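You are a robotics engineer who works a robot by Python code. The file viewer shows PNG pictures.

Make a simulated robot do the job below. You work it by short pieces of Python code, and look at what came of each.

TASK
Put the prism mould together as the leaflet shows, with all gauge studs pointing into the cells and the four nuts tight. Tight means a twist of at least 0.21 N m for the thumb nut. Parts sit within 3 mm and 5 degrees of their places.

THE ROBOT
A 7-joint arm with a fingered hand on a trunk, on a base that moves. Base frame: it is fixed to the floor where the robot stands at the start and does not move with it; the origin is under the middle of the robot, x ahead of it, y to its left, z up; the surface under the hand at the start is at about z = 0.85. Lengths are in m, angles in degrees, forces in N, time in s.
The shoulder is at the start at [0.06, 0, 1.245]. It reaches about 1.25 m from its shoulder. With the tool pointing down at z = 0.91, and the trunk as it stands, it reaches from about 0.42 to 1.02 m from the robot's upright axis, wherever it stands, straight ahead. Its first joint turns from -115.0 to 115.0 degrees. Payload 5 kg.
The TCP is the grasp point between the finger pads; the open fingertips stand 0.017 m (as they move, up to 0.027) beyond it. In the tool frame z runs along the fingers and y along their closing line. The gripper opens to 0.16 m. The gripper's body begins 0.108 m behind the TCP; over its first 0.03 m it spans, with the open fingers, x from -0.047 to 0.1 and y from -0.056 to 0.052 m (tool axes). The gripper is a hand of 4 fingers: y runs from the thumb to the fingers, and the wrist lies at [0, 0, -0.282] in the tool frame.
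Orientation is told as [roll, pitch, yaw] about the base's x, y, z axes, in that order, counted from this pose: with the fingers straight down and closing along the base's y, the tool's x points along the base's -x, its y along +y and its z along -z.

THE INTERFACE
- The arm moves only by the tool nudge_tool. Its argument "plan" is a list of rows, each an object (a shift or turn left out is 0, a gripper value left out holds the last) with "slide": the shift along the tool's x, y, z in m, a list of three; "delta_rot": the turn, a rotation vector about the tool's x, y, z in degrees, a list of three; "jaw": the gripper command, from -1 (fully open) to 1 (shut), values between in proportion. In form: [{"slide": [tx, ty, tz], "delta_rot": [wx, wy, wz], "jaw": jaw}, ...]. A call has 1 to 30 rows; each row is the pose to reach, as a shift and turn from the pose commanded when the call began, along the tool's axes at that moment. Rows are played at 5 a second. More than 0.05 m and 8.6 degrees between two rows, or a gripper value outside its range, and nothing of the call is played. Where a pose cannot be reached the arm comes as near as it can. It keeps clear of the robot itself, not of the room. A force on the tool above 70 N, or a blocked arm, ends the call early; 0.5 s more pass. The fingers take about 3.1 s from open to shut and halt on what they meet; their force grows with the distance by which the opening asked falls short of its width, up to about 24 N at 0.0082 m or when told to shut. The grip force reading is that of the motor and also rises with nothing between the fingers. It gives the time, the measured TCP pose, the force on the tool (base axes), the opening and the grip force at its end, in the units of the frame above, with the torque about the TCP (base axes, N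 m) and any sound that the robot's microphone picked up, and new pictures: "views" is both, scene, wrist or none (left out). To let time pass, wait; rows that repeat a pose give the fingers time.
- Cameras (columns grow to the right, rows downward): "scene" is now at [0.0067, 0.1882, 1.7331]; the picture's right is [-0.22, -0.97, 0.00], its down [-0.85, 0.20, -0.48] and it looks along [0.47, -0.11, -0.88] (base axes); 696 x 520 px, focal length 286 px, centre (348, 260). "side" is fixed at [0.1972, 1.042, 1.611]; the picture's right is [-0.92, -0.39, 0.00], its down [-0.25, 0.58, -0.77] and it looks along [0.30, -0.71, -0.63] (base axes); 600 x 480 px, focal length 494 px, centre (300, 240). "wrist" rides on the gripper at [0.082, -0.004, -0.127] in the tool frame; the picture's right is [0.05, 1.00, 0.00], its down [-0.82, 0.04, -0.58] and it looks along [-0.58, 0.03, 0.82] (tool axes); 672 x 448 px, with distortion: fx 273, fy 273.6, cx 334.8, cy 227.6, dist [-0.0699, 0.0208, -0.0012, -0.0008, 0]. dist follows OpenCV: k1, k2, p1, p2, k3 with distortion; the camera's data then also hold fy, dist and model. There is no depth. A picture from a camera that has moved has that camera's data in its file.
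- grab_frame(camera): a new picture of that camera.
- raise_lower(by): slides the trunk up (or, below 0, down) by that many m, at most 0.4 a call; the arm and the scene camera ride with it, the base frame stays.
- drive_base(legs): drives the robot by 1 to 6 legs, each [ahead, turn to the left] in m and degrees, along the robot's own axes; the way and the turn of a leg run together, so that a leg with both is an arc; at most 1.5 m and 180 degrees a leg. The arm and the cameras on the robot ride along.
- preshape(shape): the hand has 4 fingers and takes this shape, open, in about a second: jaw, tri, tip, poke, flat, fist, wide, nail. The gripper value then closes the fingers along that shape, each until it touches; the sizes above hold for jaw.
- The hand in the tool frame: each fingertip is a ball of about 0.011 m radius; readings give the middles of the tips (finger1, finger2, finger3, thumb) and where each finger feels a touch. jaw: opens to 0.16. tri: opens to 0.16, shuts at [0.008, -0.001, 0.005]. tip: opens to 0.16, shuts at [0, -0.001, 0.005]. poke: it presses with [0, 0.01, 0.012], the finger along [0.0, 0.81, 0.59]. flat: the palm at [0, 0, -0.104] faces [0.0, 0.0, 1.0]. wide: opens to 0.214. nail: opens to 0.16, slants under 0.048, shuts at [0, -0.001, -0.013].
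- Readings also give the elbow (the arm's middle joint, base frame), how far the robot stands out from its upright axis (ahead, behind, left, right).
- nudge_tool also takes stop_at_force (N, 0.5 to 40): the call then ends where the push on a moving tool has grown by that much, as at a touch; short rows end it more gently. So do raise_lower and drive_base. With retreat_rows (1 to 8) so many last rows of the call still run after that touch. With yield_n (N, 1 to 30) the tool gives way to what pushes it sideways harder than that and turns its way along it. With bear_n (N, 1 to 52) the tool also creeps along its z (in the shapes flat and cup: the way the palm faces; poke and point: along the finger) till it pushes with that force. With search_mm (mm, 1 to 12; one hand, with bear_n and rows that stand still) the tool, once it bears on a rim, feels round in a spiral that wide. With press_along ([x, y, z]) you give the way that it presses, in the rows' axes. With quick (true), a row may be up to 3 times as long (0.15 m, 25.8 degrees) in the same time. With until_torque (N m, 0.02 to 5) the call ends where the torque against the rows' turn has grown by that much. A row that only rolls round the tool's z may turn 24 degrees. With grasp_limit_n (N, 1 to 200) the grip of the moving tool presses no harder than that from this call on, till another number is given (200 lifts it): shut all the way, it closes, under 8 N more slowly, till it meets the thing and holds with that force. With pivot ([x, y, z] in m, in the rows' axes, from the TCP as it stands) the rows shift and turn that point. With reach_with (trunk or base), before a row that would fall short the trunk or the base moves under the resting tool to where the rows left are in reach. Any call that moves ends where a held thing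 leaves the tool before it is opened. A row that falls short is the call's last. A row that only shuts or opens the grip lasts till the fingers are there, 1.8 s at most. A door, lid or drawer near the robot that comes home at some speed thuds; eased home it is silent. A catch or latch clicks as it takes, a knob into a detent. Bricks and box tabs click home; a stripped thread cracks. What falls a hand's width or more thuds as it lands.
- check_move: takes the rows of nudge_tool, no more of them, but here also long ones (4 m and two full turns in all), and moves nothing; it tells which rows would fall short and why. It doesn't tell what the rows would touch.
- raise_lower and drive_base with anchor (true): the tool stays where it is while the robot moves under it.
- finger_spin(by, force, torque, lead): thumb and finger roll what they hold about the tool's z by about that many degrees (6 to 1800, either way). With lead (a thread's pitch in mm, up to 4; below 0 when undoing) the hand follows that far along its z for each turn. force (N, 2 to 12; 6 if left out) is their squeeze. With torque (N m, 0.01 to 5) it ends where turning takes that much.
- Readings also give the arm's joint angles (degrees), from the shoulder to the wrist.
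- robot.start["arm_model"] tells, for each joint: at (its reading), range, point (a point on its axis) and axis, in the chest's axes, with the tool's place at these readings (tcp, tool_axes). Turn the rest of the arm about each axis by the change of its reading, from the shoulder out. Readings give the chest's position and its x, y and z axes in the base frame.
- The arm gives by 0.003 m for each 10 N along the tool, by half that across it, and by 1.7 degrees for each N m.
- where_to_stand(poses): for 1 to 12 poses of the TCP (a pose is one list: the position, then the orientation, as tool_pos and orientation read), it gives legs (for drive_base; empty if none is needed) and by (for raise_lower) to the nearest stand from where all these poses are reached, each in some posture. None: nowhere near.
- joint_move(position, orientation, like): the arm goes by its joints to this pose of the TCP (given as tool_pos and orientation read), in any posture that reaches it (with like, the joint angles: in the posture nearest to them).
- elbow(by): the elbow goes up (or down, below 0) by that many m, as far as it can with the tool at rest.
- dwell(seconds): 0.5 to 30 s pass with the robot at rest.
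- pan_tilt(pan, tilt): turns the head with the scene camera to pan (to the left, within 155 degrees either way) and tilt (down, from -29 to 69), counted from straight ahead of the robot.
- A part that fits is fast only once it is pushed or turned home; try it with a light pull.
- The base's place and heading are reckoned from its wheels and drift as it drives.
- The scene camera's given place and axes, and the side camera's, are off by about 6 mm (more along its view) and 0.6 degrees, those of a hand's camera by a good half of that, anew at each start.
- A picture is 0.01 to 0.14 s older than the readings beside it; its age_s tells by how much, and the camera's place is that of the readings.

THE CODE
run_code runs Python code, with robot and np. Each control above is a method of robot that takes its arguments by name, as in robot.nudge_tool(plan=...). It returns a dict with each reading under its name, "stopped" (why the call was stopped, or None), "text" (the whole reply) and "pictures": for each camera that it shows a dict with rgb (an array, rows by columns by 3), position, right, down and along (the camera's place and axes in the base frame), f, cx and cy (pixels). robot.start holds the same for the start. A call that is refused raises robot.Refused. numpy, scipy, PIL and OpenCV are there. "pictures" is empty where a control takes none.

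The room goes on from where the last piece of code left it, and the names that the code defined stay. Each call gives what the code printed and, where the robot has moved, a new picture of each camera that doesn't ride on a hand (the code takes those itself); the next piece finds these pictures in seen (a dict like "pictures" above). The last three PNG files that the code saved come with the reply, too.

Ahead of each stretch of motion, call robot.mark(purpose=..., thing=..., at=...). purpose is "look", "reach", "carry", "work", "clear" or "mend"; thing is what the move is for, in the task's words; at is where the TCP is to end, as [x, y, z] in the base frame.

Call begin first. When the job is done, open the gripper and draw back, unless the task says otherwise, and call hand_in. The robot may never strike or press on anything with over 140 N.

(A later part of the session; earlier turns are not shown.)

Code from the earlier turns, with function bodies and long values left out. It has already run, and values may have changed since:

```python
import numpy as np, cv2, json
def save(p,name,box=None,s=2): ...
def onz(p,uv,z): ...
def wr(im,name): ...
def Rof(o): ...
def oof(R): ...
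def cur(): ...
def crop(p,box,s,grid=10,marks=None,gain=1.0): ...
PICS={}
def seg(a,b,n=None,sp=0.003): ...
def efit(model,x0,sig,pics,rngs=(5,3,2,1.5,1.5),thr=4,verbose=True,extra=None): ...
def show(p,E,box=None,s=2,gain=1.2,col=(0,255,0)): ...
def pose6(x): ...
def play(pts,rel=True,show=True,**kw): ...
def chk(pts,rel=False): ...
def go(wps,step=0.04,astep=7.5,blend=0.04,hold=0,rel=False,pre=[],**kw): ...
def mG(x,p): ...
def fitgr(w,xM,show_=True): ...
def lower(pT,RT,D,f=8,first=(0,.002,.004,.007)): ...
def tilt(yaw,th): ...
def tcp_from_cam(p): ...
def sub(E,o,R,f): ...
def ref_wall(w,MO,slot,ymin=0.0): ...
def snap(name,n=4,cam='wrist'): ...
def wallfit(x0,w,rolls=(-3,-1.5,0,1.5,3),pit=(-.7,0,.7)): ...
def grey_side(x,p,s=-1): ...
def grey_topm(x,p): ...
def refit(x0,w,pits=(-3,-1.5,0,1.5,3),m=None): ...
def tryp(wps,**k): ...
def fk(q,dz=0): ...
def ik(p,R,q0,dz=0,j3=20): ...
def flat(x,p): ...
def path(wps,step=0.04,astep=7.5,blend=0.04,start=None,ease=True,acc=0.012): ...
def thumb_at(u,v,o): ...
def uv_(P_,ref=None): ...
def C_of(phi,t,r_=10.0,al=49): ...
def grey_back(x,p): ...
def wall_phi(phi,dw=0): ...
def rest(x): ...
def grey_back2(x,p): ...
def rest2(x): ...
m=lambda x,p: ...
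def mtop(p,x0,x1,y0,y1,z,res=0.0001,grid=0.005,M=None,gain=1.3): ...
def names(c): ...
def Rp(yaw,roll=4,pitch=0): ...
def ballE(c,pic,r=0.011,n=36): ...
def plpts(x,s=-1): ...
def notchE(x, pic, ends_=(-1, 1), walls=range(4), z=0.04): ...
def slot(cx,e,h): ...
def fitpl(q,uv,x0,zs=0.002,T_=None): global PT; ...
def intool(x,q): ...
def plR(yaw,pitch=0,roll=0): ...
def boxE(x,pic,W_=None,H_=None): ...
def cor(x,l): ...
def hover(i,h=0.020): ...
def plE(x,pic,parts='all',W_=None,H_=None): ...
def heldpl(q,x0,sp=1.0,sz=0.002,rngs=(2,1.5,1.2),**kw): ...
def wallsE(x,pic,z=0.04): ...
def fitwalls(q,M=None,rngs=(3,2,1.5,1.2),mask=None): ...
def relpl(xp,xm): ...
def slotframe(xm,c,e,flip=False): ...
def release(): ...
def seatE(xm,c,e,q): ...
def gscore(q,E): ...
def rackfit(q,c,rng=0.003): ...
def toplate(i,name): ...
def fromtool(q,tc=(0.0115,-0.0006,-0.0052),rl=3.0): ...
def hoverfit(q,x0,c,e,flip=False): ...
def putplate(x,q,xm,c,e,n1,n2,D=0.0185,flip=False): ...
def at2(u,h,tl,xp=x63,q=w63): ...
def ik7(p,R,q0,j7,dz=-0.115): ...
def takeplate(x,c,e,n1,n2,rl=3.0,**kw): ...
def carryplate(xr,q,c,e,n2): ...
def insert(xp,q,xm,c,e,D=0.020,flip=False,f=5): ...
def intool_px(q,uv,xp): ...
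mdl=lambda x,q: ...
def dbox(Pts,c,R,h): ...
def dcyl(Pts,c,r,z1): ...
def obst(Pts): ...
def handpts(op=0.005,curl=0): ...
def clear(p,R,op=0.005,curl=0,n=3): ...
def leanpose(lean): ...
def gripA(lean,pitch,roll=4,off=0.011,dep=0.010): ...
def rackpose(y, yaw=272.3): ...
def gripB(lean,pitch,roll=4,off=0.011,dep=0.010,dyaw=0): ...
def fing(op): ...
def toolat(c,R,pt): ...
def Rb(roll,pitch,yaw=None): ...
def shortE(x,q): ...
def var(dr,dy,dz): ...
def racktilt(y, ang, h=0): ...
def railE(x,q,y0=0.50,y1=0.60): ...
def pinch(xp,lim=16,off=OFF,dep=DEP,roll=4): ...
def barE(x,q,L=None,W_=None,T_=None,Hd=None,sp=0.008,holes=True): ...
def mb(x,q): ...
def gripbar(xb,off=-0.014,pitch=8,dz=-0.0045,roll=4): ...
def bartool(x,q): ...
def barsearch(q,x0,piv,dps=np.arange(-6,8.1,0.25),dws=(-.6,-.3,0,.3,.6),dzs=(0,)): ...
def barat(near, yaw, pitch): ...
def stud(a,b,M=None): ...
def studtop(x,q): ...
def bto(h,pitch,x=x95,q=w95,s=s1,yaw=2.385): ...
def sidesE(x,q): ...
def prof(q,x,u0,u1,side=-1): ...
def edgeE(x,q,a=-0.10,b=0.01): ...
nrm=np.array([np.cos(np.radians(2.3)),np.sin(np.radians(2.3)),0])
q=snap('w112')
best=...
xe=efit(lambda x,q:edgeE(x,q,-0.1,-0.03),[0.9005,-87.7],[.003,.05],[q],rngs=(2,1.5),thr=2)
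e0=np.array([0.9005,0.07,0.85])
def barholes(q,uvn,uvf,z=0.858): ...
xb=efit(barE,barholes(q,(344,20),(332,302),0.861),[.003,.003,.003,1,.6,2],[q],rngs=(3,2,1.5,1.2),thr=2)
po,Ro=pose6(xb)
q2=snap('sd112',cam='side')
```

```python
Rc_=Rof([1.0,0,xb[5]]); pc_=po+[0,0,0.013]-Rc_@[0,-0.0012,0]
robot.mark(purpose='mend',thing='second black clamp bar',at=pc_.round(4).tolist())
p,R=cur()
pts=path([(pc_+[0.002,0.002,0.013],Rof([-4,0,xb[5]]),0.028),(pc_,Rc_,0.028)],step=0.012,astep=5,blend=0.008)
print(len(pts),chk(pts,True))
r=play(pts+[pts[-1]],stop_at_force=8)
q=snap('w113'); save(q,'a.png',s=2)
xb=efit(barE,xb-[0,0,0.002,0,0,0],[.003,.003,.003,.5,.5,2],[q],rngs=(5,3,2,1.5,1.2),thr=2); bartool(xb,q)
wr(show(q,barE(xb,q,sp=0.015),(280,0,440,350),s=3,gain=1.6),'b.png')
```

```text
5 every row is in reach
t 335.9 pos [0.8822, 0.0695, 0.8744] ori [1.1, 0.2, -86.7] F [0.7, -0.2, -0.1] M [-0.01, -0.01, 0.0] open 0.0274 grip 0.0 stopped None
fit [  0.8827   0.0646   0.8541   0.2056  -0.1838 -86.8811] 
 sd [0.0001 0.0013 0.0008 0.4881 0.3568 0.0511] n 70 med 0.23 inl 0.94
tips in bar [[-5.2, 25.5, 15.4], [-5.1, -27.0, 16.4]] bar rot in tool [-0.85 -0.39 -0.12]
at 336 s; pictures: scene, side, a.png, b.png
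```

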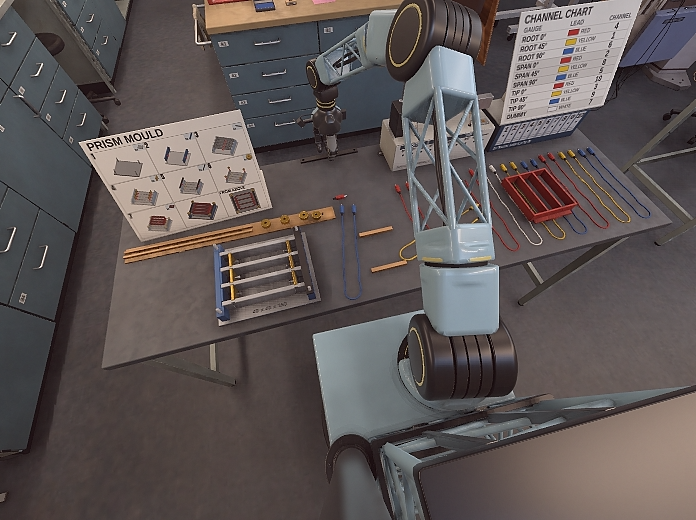

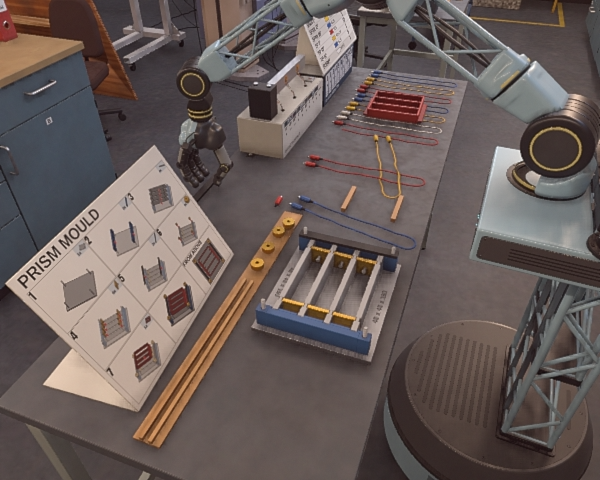

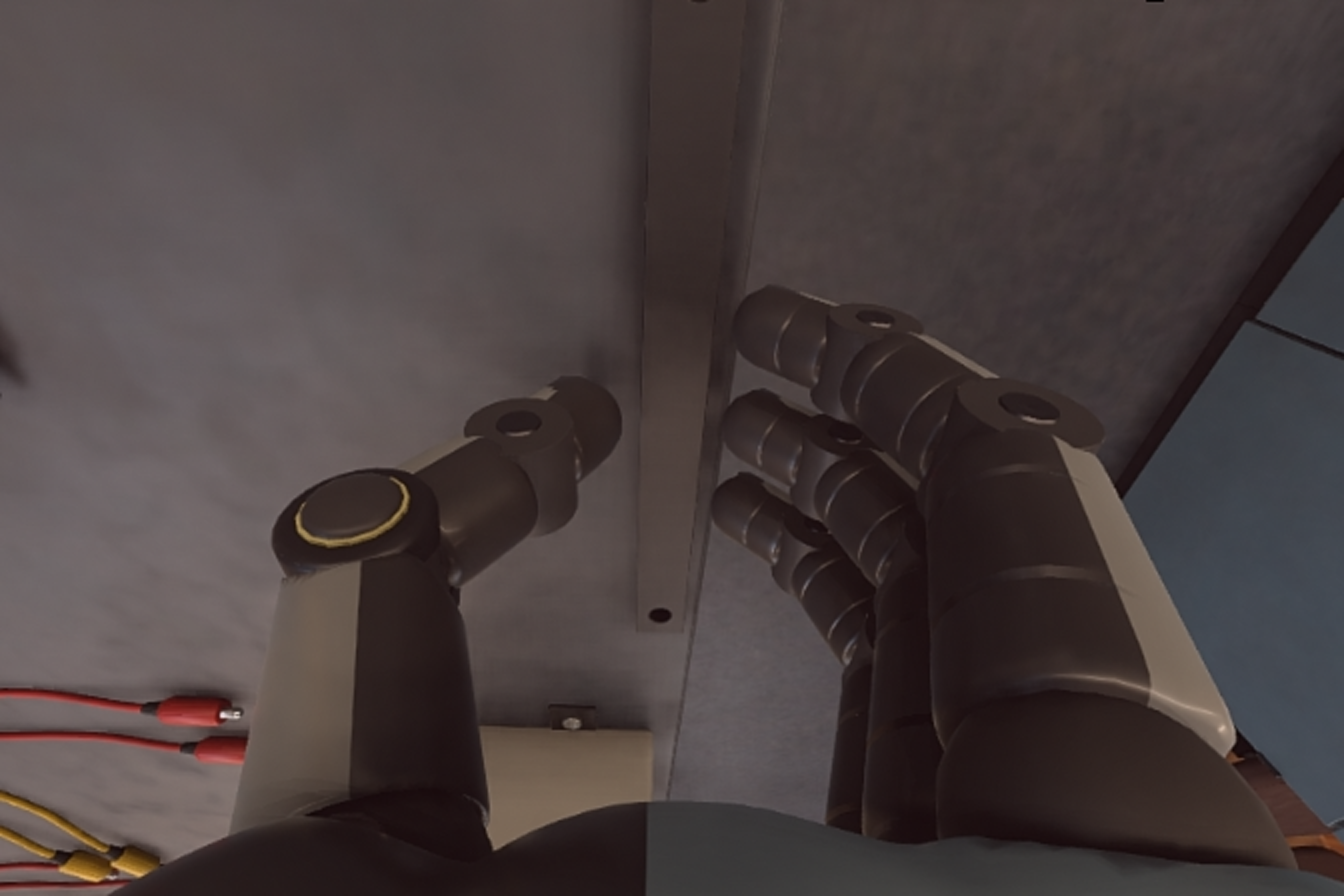

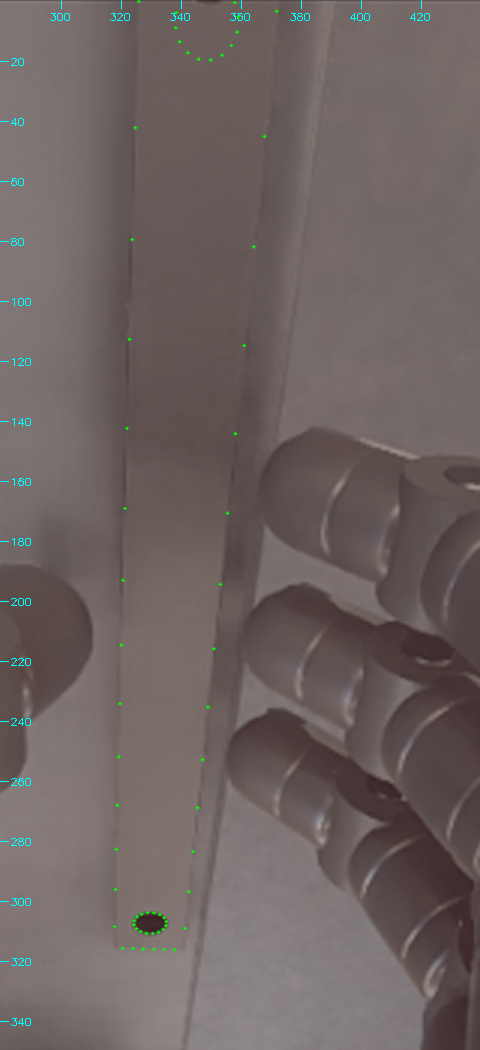

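```python
p,R=cur()
p1=p+[0,0,-0.0045]
r=play([(p+[0,0,-0.002],R,0.024),(p1,R,0.021),(p1,R,0.017),(p1,R,0.017)],stop_at_force=8)
p,R=cur()
R2=Rof([1.0,0,-146]); 
pts=[(p,R,0.017)]*2+path([(p+nrm*0.001,R2,0.017)],astep=6,acc=0.008)
print(len(pts),chk(pts,True))
r=play(pts+[pts[-1]],bear_n=3)
print(r['text'][:600])
q=snap('w114'); save(q,'a.png',s=2)
```

```text
t 337.5 pos [0.8826, 0.0688, 0.8697] ori [1.1, 0.2, -86.7] F [-0.1, 0.2, -0.3] M [0.0, 0.0, 0.0] open 0.017 grip 0.2 stopped None
15 every row is in reach
t 341.2 pos [0.8827, 0.07, 0.8728] ori [0.9, 0.0, -145.8] F [-1.0, 0.4, 2.5] M [0.09, 0.07, 0.03] open 0.0158 grip 0.1 stopped None
clock: 341.2
tool_pos: [0.8827, 0.07, 0.8728]
orientation: [0.9, 0.0, -145.8]
wrist_force: [-1.0, 0.4, 2.5]
moment: [0.09, 0.07, 0.03]
opening: 0.0158
gripper_force: 0.1
shape: jaw
fingertips: [[0.0298, 0.0193, 0.0066], [-0.0006, 0.0198, 0.0071], [-0.0296, 0.0155, 0.005], [-0.0002, -0.0205, 0.0035]]
touch: [-, -, [-0.0366, 0.0131, 0.017], [0.0027, -0.0203, 0.017]]
joint angles: [0.8, 53.8, 10.5, 72.8, -11.5, 53.9, 68.0]
elbow: [0.49, 0.0023, 1.3874]
joints allow a turn about the tool's z of: [140.0, -270.0]
trunk travel left (down, up): [-0.485, 0.505]
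robot x, y, heading: [0.0, 0.0053, 0.0]
s
at 341 s; pictures: scene, side, a.png
```

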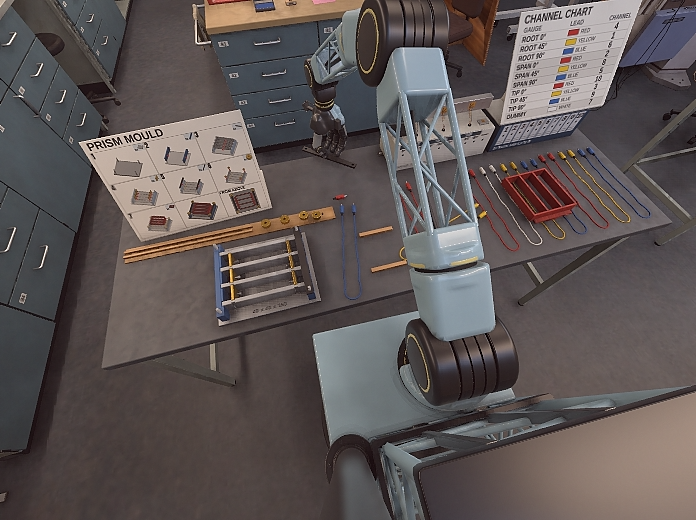

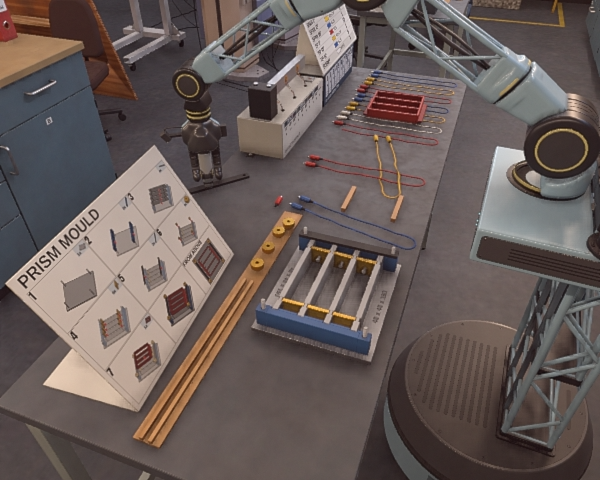

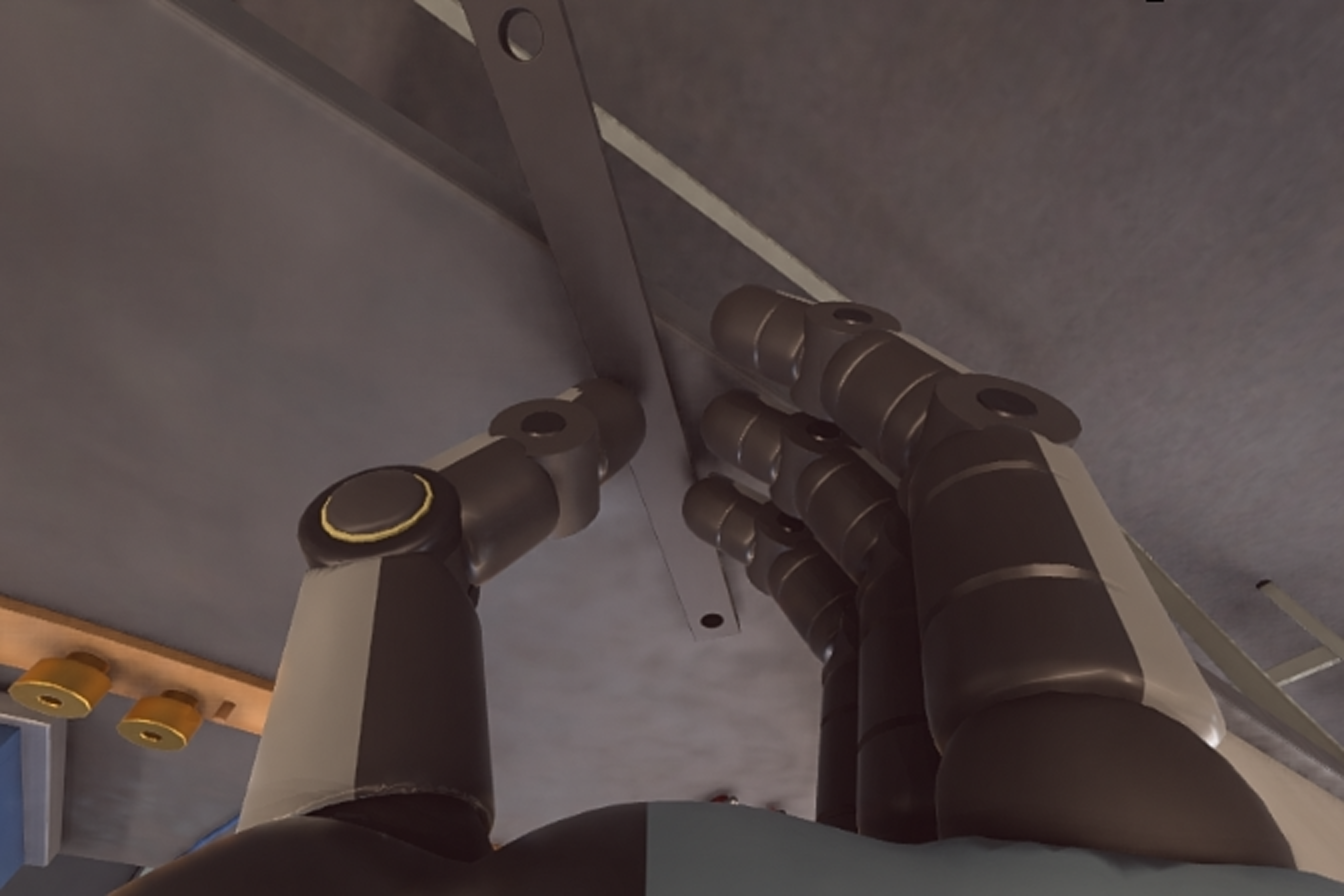

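```python
q=PICS['w114']
xb=efit(barE,barholes(q,(260.5,17.5),(356,310.5),0.858),[.003,.003,.003,.5,.4,2],[q],rngs=(3,2,1.5,1.2),thr=2); bartool(xb,q)
ze=xb[2]-0.008
def edgeE2(x,q,rs=((-0.125,-0.045),)):
    d=np.array([np.cos(np.radians(x[1])),np.sin(np.radians(x[1])),0]); c=np.array([x[0],0.07,ze])
    return np.vstack([seg(c+d*a,c+d*b,n=20) for a,b in rs])
xe=efit(lambda x,q:edgeE2(x,q,((-0.10,-0.045),(-0.015,0.0))),[0.9005,-87.7],[.003,.3],[q],rngs=(3,2,1.5),thr=2)
wr(show(q,np.vstack([barE(xb,q,sp=0.015),edgeE2(xe,q,((-0.12,0.0),(0.0,0.3)))]),(60,0,420,340),s=3.5,gain=1.6),'b.png')
po,Ro=pose6(xb); e0=np.array([xe[0],0.07,ze]); print('COM',(po-e0)@nrm)
for d in (0.045,0.05,0.055,0.06,0.065):
    print(d,'thumb',((po+Ro@[-d,-0.019,0]-e0)@nrm).round(4),'open',((po+Ro@[-d,-0.025,0]-e0)@nrm).round(4),'inner finger',((po+Ro@[-d+0.0293,0.019,0]-e0)@nrm).round(4))
```

```text
hole distance 0.203
fit [   0.8724    0.0746    0.8591    0.1462   -0.4972 -128.7195] 
 sd [0.0001 0.0001 0.0004 0.4758 0.251  0.0647] n 84 med 0.21 inl 0.76
tips in bar [[3.0, 28.9, 9.0], [-9.3, -9.5, 12.2]] bar rot in tool [-0.7  -0.11 17.18]
fit [  0.8997 -87.8075] 
 sd [0.0001 0.0741] n 37 med 0.06 inl 1.0
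COM -0.027067211800449267
0.045 thumb -0.0119 open -0.0164 inner finger -0.0024
0.05 thumb -0.0086 open -0.0131 inner finger 0.0009
0.055 thumb -0.0053 open -0.0098 inner finger 0.0041
0.06 thumb -0.002 open -0.0066 inner finger 0.0074
0.065 thumb 0.0013 open -0.0033 inner finger 0.0107
at 341 s; pictures: b.png
```

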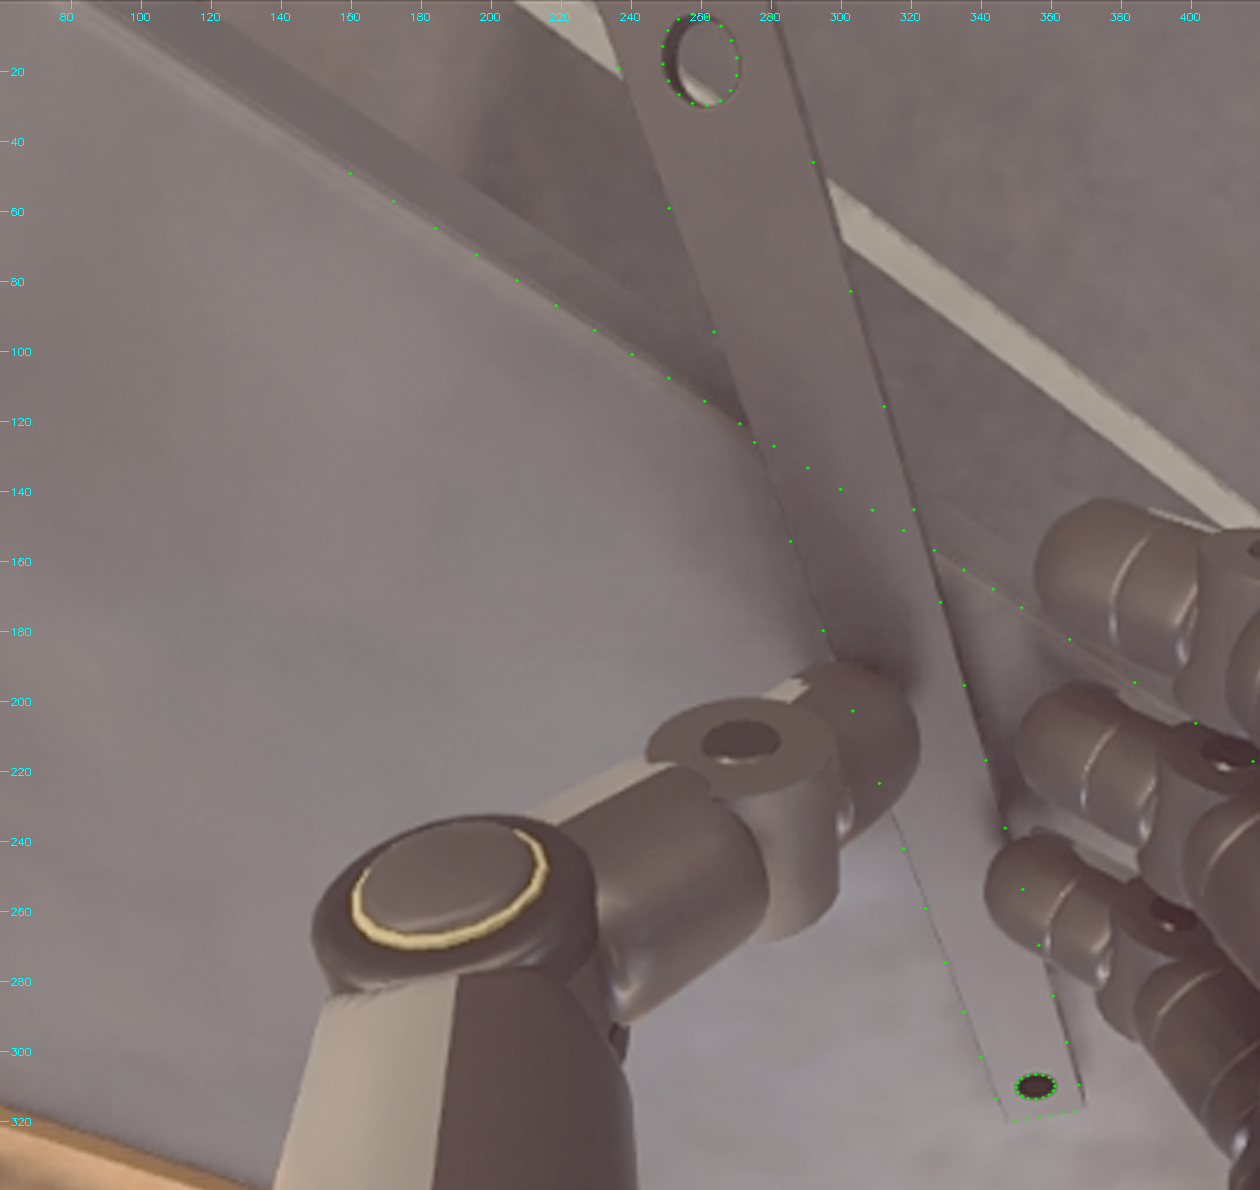

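```python
tv=np.array([-nrm[1],nrm[0],0]); p,R=cur()
THo=np.array([0,-0.032,0.004])
Ra=Rof([4,0,xb[5]-3]); ta=po+Ro@[-0.095,-0.025,-0.003]; pa=ta-Ra@THo
Rb=Rof([4,0,-143]); cb=po+Ro@[-0.095,0,-0.003]+nrm*0.0265-tv*0.026; tb=cb+plR(-143)@[0,-0.0208,0]; pb=tb-Rb@THo
print(pa,pb,(ta-e0)@nrm)
hi=p[2]+0.006
pts=[(p+[0,0,0.004],R,0.04)]+path([(np.r_[pa[:2],hi],Ra,0.04),(pa,Ra,0.04)],step=0.022,blend=0.006,start=(p+[0,0,0.006],R))
pts+=path([(pb,Rb,0.04)],step=0.008,acc=0.004,start=(pa,Ra))
print(len(pts),chk(pts,True))
r=play(pts+[pts[-1]])
print(r['text'][:600])
q=snap('w115'); save(q,'a.png',s=2)
```

```text
[0.9359 0.1433 0.8615] [0.9658 0.1151 0.8615] 0.016406731639377316
16 every row is in reach
t 344.9 pos [0.9667, 0.1145, 0.8591] ori [4.1, 0.2, -143.4] F [0.2, 0.6, 0.2] M [0.0, 0.03, -0.02] open 0.04 grip 0.0 stopped None
clock: 344.9
tool_pos: [0.9667, 0.1145, 0.8591]
orientation: [4.1, 0.2, -143.4]
wrist_force: [0.2, 0.6, 0.2]
moment: [0.0, 0.03, -0.02]
opening: 0.04
gripper_force: 0.0
shape: jaw
fingertips: [[0.0294, 0.0303, 0.0057], [0.0, 0.0308, 0.0073], [-0.03, 0.03, 0.0055], [0.0007, -0.0332, 0.0036]]
joint angles: [-4.6, 65.1, 8.7, 51.2, -12.9, 62.4, 67.4]
elbow: [0.5265, 0.0456, 1.301]
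joints allow a turn about the tool's z of: [120.0, -250.0]
trunk travel left (down, up): [-0.485, 0.505]
robot x, y, heading: [0.0, 0.0053, 0.0]
stands out: [1.049, 0.31, 0.35, 0.35]
chest position: [0.0007, -0.0011, 1.1
at 345 s; pictures: scene, side, a.png
```

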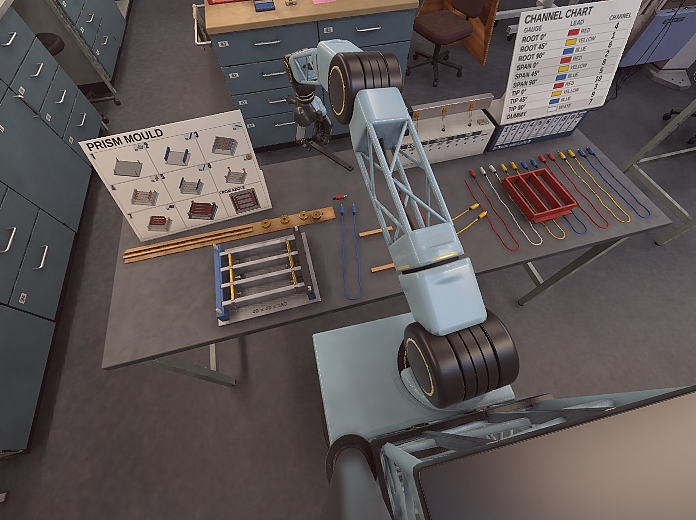

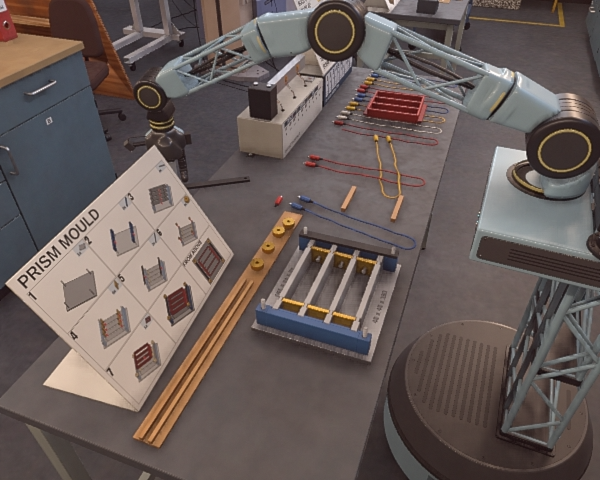

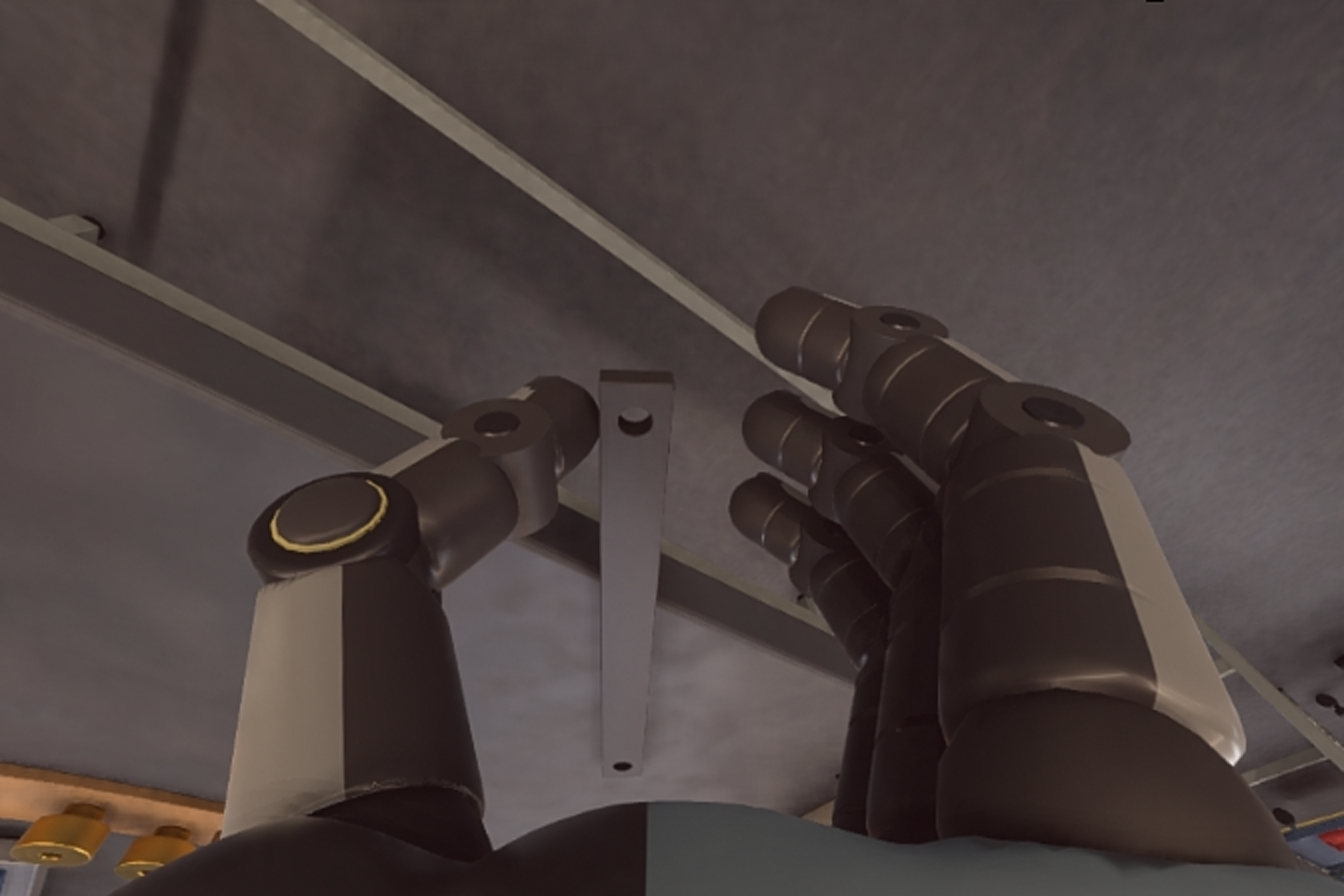

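```python
q=PICS['w115']
xb=efit(barE,barholes(q,(317.5,211.5),(311.5,383),0.858),[.003,.003,.003,.5,.4,2],[q],rngs=(3,2,1.5,1.2),thr=2); bartool(xb,q)
ze=xb[2]-0.008
xe=efit(lambda x,q:edgeE2(x,q,((-0.14,-0.08),(0.015,0.05))),[0.9005,-87.7],[.003,.3],[q],rngs=(3,2,1.5),thr=2)
wr(show(q,np.vstack([barE(xb,q,sp=0.015),edgeE2(xe,q,((-0.16,0.0),(0.0,0.2)))]),(0,130,460,420),s=3,gain=1.6),'b.png')
po,Ro=pose6(xb); e0=np.array([xe[0],0.07,ze]); print('COM',(po-e0)@nrm)
for d in (0.045,0.05,0.055,0.06,0.065):
    print(d,'thumb',((po+Ro@[-d,-0.019,0]-e0)@nrm).round(4),'open',((po+Ro@[-d,-0.023,0]-e0)@nrm).round(4),'inner finger',((po+Ro@[-d+0.0293,0.018,0]-e0)@nrm).round(4))
```

```text
hole distance 0.2033
fit [   0.8803    0.065     0.859    -0.0392   -0.4011 -144.5886] 
 sd [0.0005 0.0004 0.0006 0.4815 0.2087 0.0601] n 95 med 0.3 inl 0.75
tips in bar [[-98.7, 42.2, -3.1], [-98.0, -21.9, -4.1]] bar rot in tool [-4.15 -0.64 -1.18]
fit [  0.9001 -88.4877] 
 sd [0.0001 0.0678] n 34 med 0.2 inl 0.94
COM -0.019962186908588267
0.045 thumb 0.0074 open 0.0052 inner finger 0.003
0.05 thumb 0.0115 open 0.0094 inner finger 0.0072
0.055 thumb 0.0157 open 0.0135 inner finger 0.0114
0.06 thumb 0.0199 open 0.0177 inner finger 0.0156
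0.065 thumb 0.0241 open 0.0219 inner finger 0.0198
at 345 s; pictures: b.png
```

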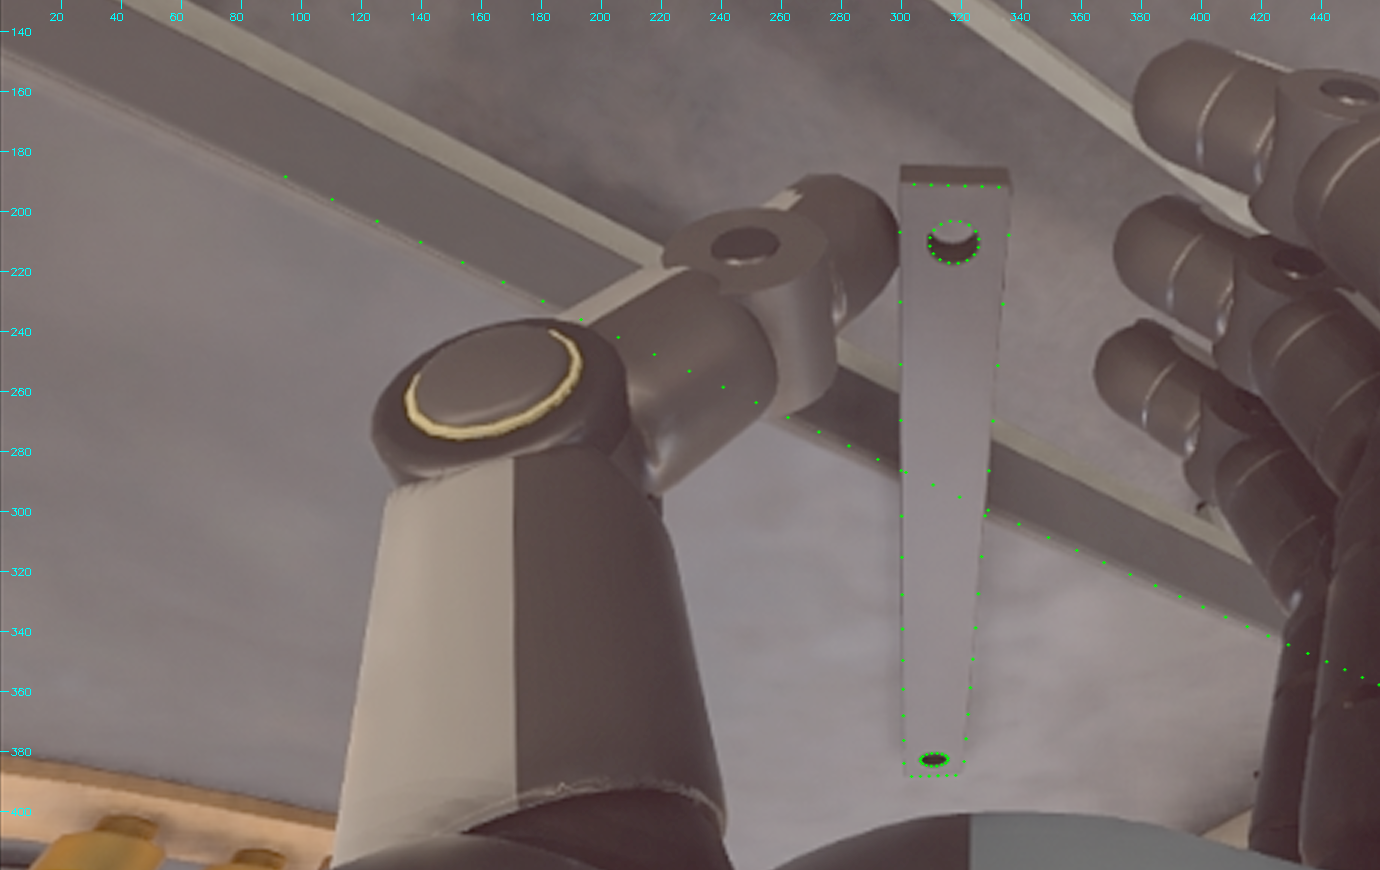

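```python
xg=xb.copy(); xg[3]=0; xg[4]=0; xg[2]=xb[2]+0.0002; xg[5]=xb[5]
pg,Rg=gripbar(xg,off=-0.0565,pitch=13,dz=-0.0042,roll=4)
robot.mark(purpose='reach',thing='second black clamp bar',at=pg.round(4).tolist())
p,R=cur(); pm=p+Ro@[0.006,-0.0095,0]
pts=path([(pm,R,0.04),(pg,Rg,0.028)],step=0.012,astep=4,blend=0.005,acc=0.006)
print(len(pts),chk(pts,True))
r=play(pts+[pts[-1]],stop_at_force=6)
print(r['text'][:600])
q=snap('w116'); save(q,'a.png',s=2)
xb=efit(barE,xb,[.003,.003,.003,.5,.4,2],[q],rngs=(5,3,2,1.5,1.2),thr=2); bartool(xb,q)
po,Ro=pose6(xb); print(((q['tips']@q['Rt'].T+q['tcp']-po)@Ro*1000).round(1))
wr(show(q,barE(xb,q,sp=0.015),(240,90,440,400),s=3,gain=1.6),'b.png')
```

```text
7 every row is in reach
t 347.4 pos [0.9269, 0.0981, 0.8594] ori [4.3, 13.0, -144.3] F [2.9, 0.6, 0.2] M [0.04, 0.0, -0.1] open 0.0273 grip 0.1 stopped None
clock: 347.4
tool_pos: [0.9269, 0.0981, 0.8594]
orientation: [4.3, 13.0, -144.3]
wrist_force: [2.9, 0.6, 0.2]
moment: [0.04, 0.0, -0.1]
opening: 0.0273
gripper_force: 0.1
shape: jaw
fingertips: [[0.0311, 0.0251, 0.0064], [0.0001, 0.0239, 0.0059], [-0.0298, 0.0238, 0.0063], [-0.0001, -0.0247, 0.004]]
touch: [-, -, -, [-0.0095, -0.032, 0.0048]]
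joint angles: [2.0, 53.8, 12.8, 76.8, -12.0, 37.2, 68.0]
elbow: [0.4874, -0.0054, 1.3929]
joints allow a turn about the tool's z of: [150.0, -270.0]
trunk travel left (down, up): [-0.485, 0.505]
robot x, y, heading: [0.0, 0.0053, 0.0]
stands out: [0.992, 
fit [   0.8814    0.0672    0.8575   -0.1374   -0.3492 -144.6287] 
 sd [0.0001 0.0001 0.0004 0.4941 0.2603 0.0593] n 86 med 0.46 inl 0.6
tips in bar [[-55.9, 24.6, -2.4], [-55.8, -24.1, -4.2]] bar rot in tool [ -4.44 -13.27   0.67]
[[-86.2  25.6   4.4]
 [-55.9  24.6  -2.4]
 [-26.9  24.7  -9.6]
 [-55.8 -24.1  -4.2]]
at 347 s; pictures: scene, side, a.png, b.png
```

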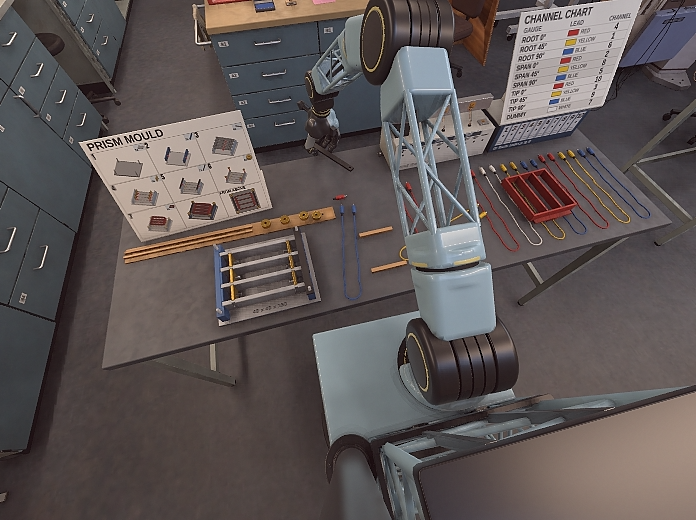

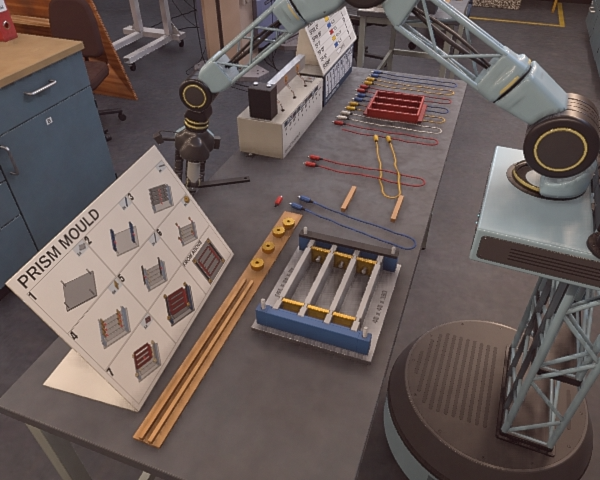

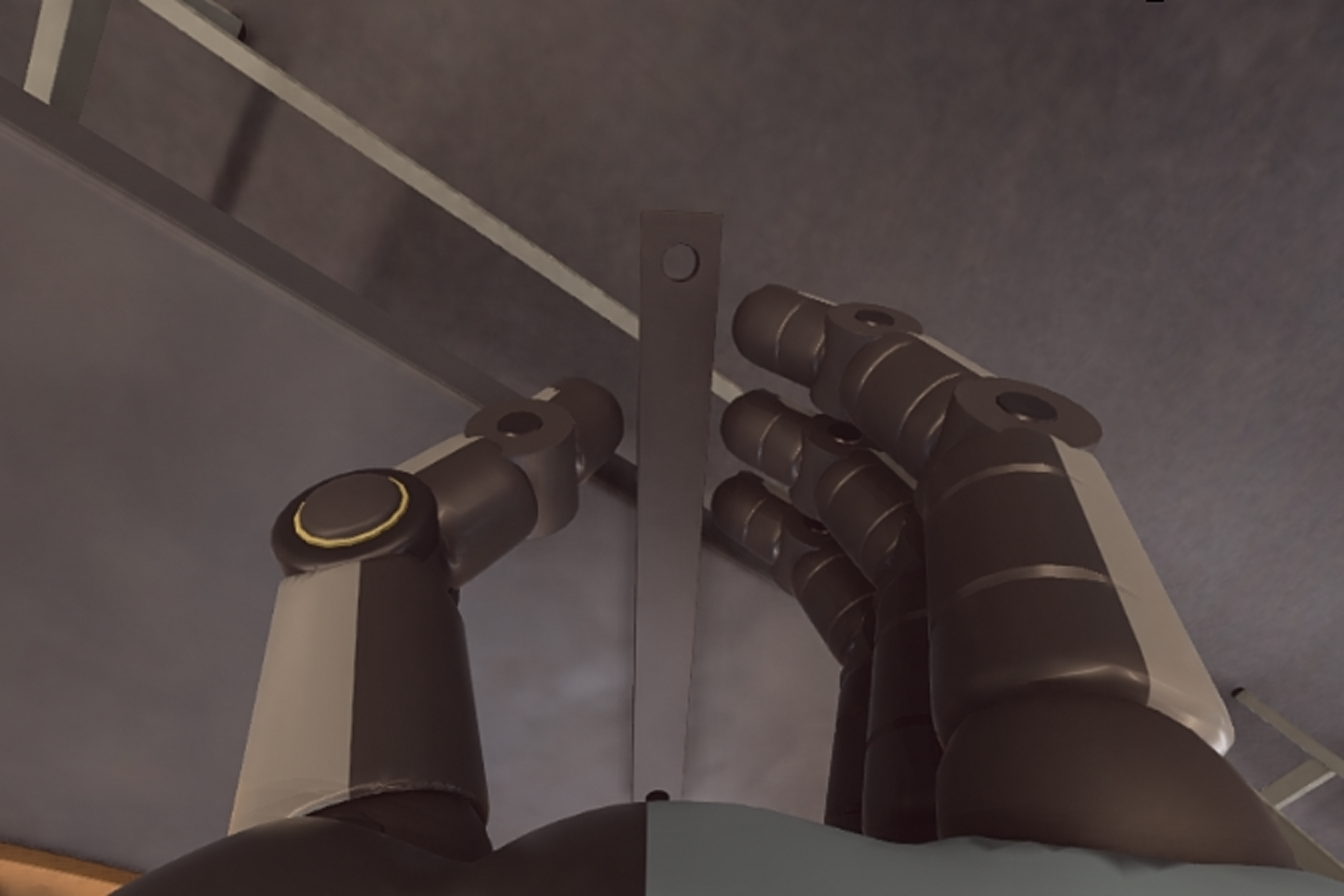

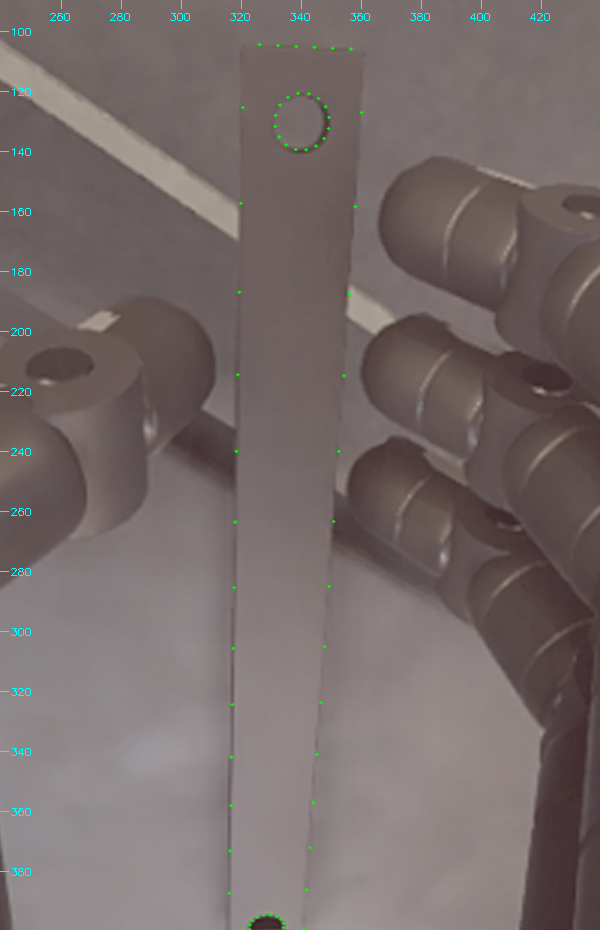

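```python
p,R=cur(); o=oof(R)
R2=Rof([o[0]-1.6,o[1],o[2]-0.5]); th=p+R@[0,-0.0247,0.004]
p2=th+Ro@[-0.0035,0,0]-R2@[0,-0.0247,0.004]
r=play([(p2,R2,0.028),(p2,R2,0.028),(p2,R2,0.0),(p2,R2,0.0)],grasp_limit_n=22)
print(r['text'][:700])
q=snap('w117'); save(q,'a.png',s=2)
xb=efit(barE,xb,[.003,.003,.003,2,1,2],[q],rngs=(4,3,2,1.5,1.2),thr=2); bartool(xb,q)
po,Ro=pose6(xb); print(((q['tips']@q['Rt'].T+q['tcp']-po)@Ro*1000).round(1))
wr(show(q,barE(xb,q,sp=0.015),(240,90,440,410),s=3,gain=1.6),'b.png')
```

```text
t 349.2 pos [0.9286, 0.1005, 0.8577] ori [2.9, 13.1, -144.7] F [-0.1, -0.3, -0.7] M [0.03, -0.06, -0.01] open 0.0153 grip 22.0 stopped None
clock: 349.2
tool_pos: [0.9286, 0.1005, 0.8577]
orientation: [2.9, 13.1, -144.7]
wrist_force: [-0.1, -0.3, -0.7]
mean force: [0.34, 0.02, 0.18]
moment: [0.03, -0.06, -0.01]
opening: 0.0153
gripper_force: 22.0
shape: jaw
fingertips: [[0.0296, 0.0166, 0.0067], [-0.0003, 0.0173, 0.0057], [-0.0304, 0.0175, 0.0056], [0.0, -0.02, 0.0048]]
touch: [[0.0297, 0.0093, 0.0081], [0.0, 0.0095, 0.0065], [-0.0308, 0.0098, 0.0019], [-0.0001, -0.0112, 0.004]]
joint angles: [2.9, 54.5, 13.9, 75.7, -11.2, 38.3, 67.1]
elbow: [0.4899, -0.014, 1.389]
joints allow a turn about the tool's z of: [140.0, -270.0]
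trunk travel left (down, up): [-0.485, 0.505]
robot x, y, heading: [0.0, 0.0053, 0.0]
stands out: [0.993, 0
fit [   0.8797    0.068     0.8553   -0.8991   -1.8626 -143.7775] 
 sd [0.0001 0.0001 0.0006 1.815  0.3355 0.0562] n 77 med 0.4 inl 0.62
tips in bar [[-58.3, 19.2, 0.5], [-59.4, -18.1, -0.8]] bar rot in tool [ -3.96 -14.9    1.74]
[[-87.4  18.9   7.2]
 [-58.3  19.2   0.5]
 [-29.2  19.   -7.2]
 [-59.4 -18.1  -0.8]]
at 349 s; pictures: scene, side, a.png, b.png
```

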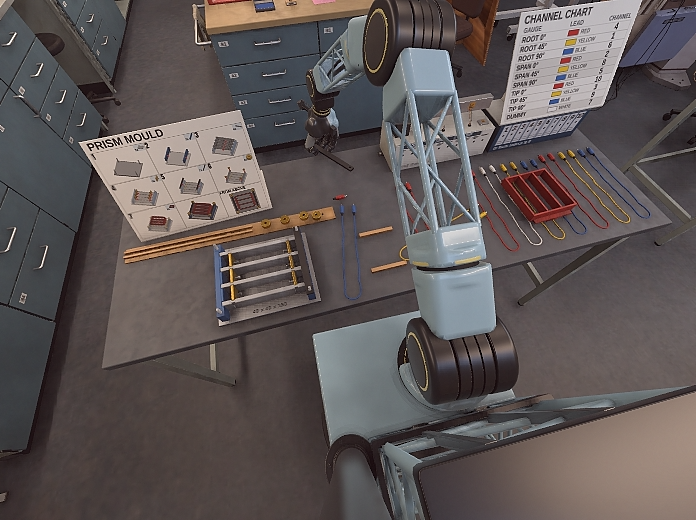

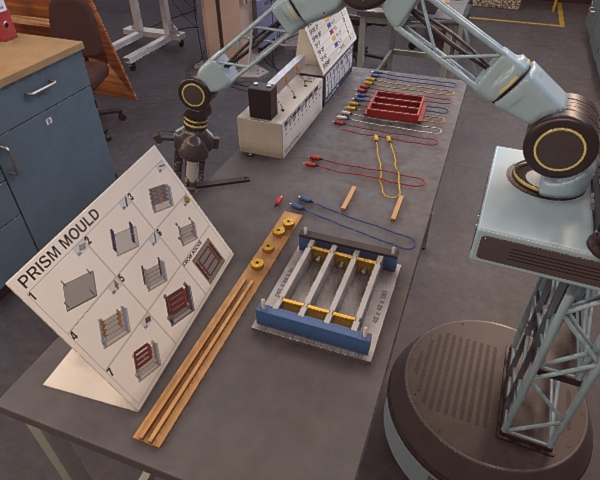

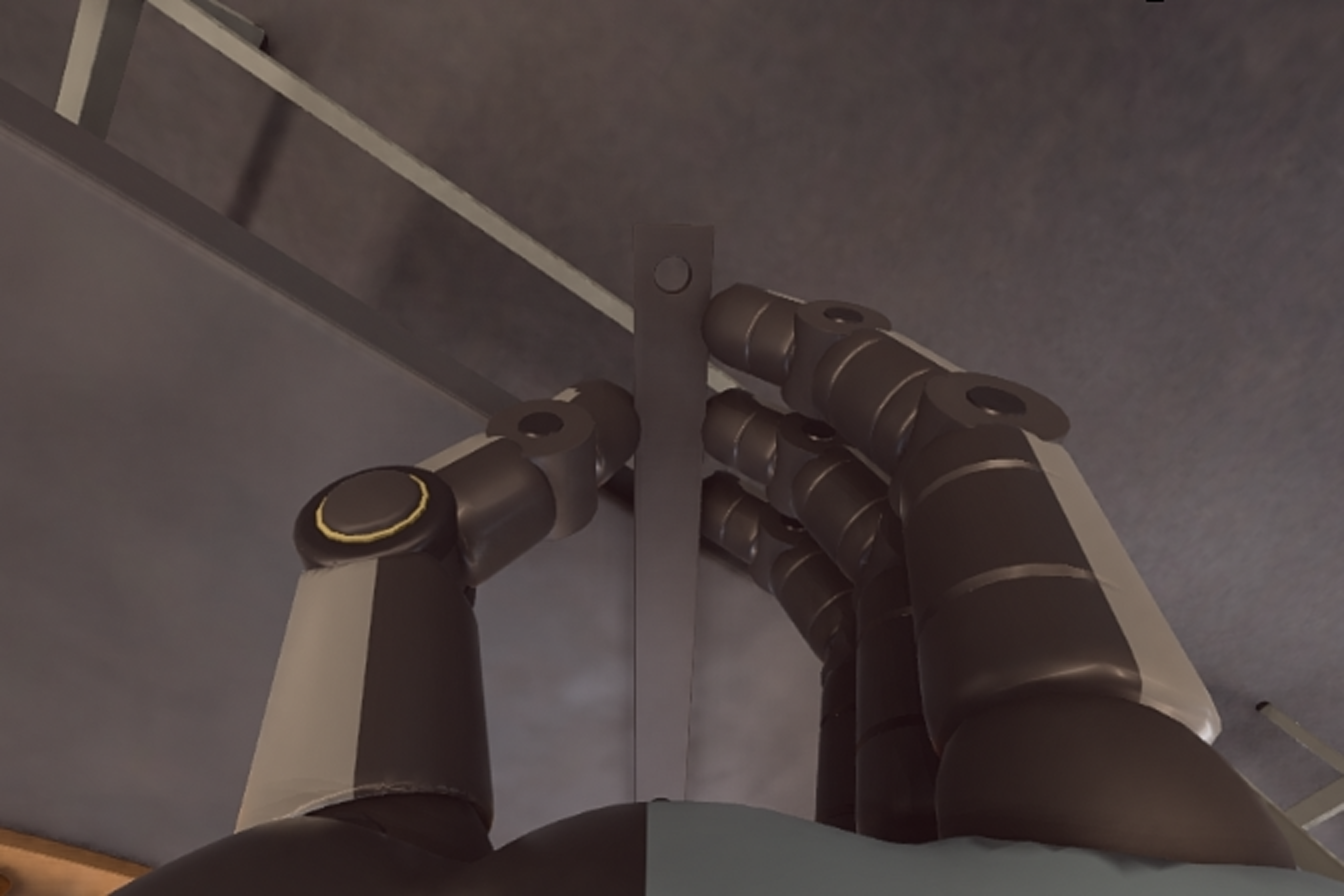

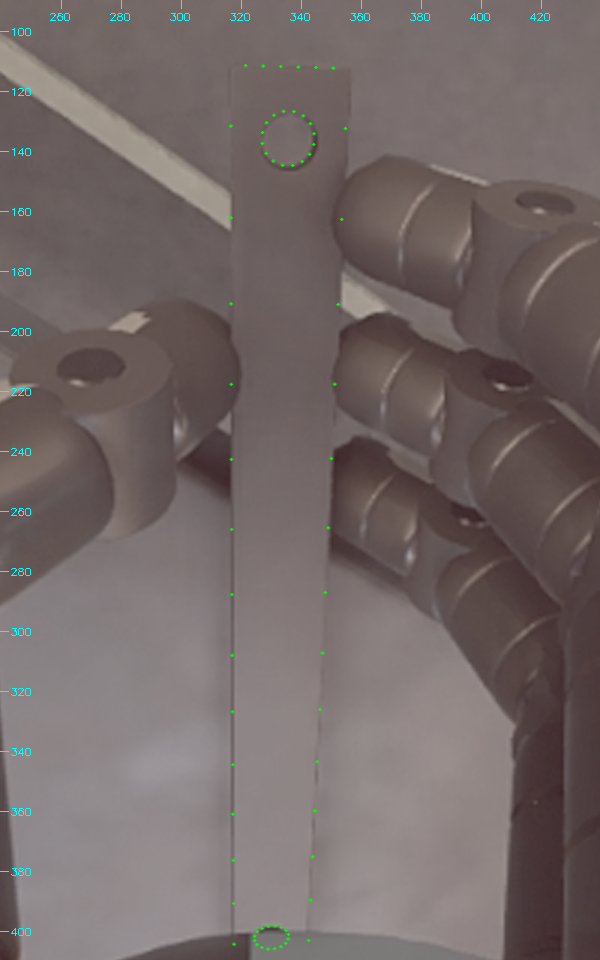

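```python
robot.mark(purpose='carry',thing='second black clamp bar',at=[0.353,0.464,0.915])
p,R=cur()
r=go([(p+[0,0,0.034],R),(p+[-0.075,0,0.045],R)],step=0.016,blend=0.008,rel=True,hold=1)
print(r['text'][:700])
q=snap('w118'); save(q,'a.png',s=2)
q2=snap('sd118',cam='side'); wr(crop(q2,(170,120,290,220),8,gain=1.5),'c.png')
```

```text
t 350.9 pos [0.911, 0.0996, 0.8968] ori [2.5, 13.2, -144.9] F [-0.1, -0.2, 0.9] M [-0.06, -0.02, -0.01] open 0.0006 grip 0.1 stopped stopped in row 6: the held thing left the tool; the commanded pose is now the measured one
clock: 350.9
tool_pos: [0.911, 0.0996, 0.8968]
orientation: [2.5, 13.2, -144.9]
wrist_force: [-0.1, -0.2, 0.9]
moment: [-0.06, -0.02, -0.01]
opening: 0.0006
gripper_force: 0.1
shape: jaw
fingertips: [[0.0302, 0.0074, 0.0054], [0.0, 0.0105, 0.0057], [-0.0308, 0.0078, 0.0053], [0.0, -0.0129, 0.003]]
joint angles: [3.4, 50.2, 14.1, 79.2, -9.9, 39.2, 66.7]
elbow: [0.4687, -0.0136, 1.4202]
joints allow a turn about the tool's z of: [150.0, -270.0]
trunk travel left (down, up): [-0.486, 0.504]
robot x, y, heading: [0.0001, 0.0053, 0.0]
stands out: [0.971, 0.31, 0.35, 0.35]
chest position: [-0.0014, 0.0004, 1.131]
chest axes: [[1.0, 0.0, 0.0004], [0.0, 1.0, -0.0001], [-0.0004, 0.0001, 1.0]]
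head pa
at 351 s; pictures: scene, side, a.png, c.png
```

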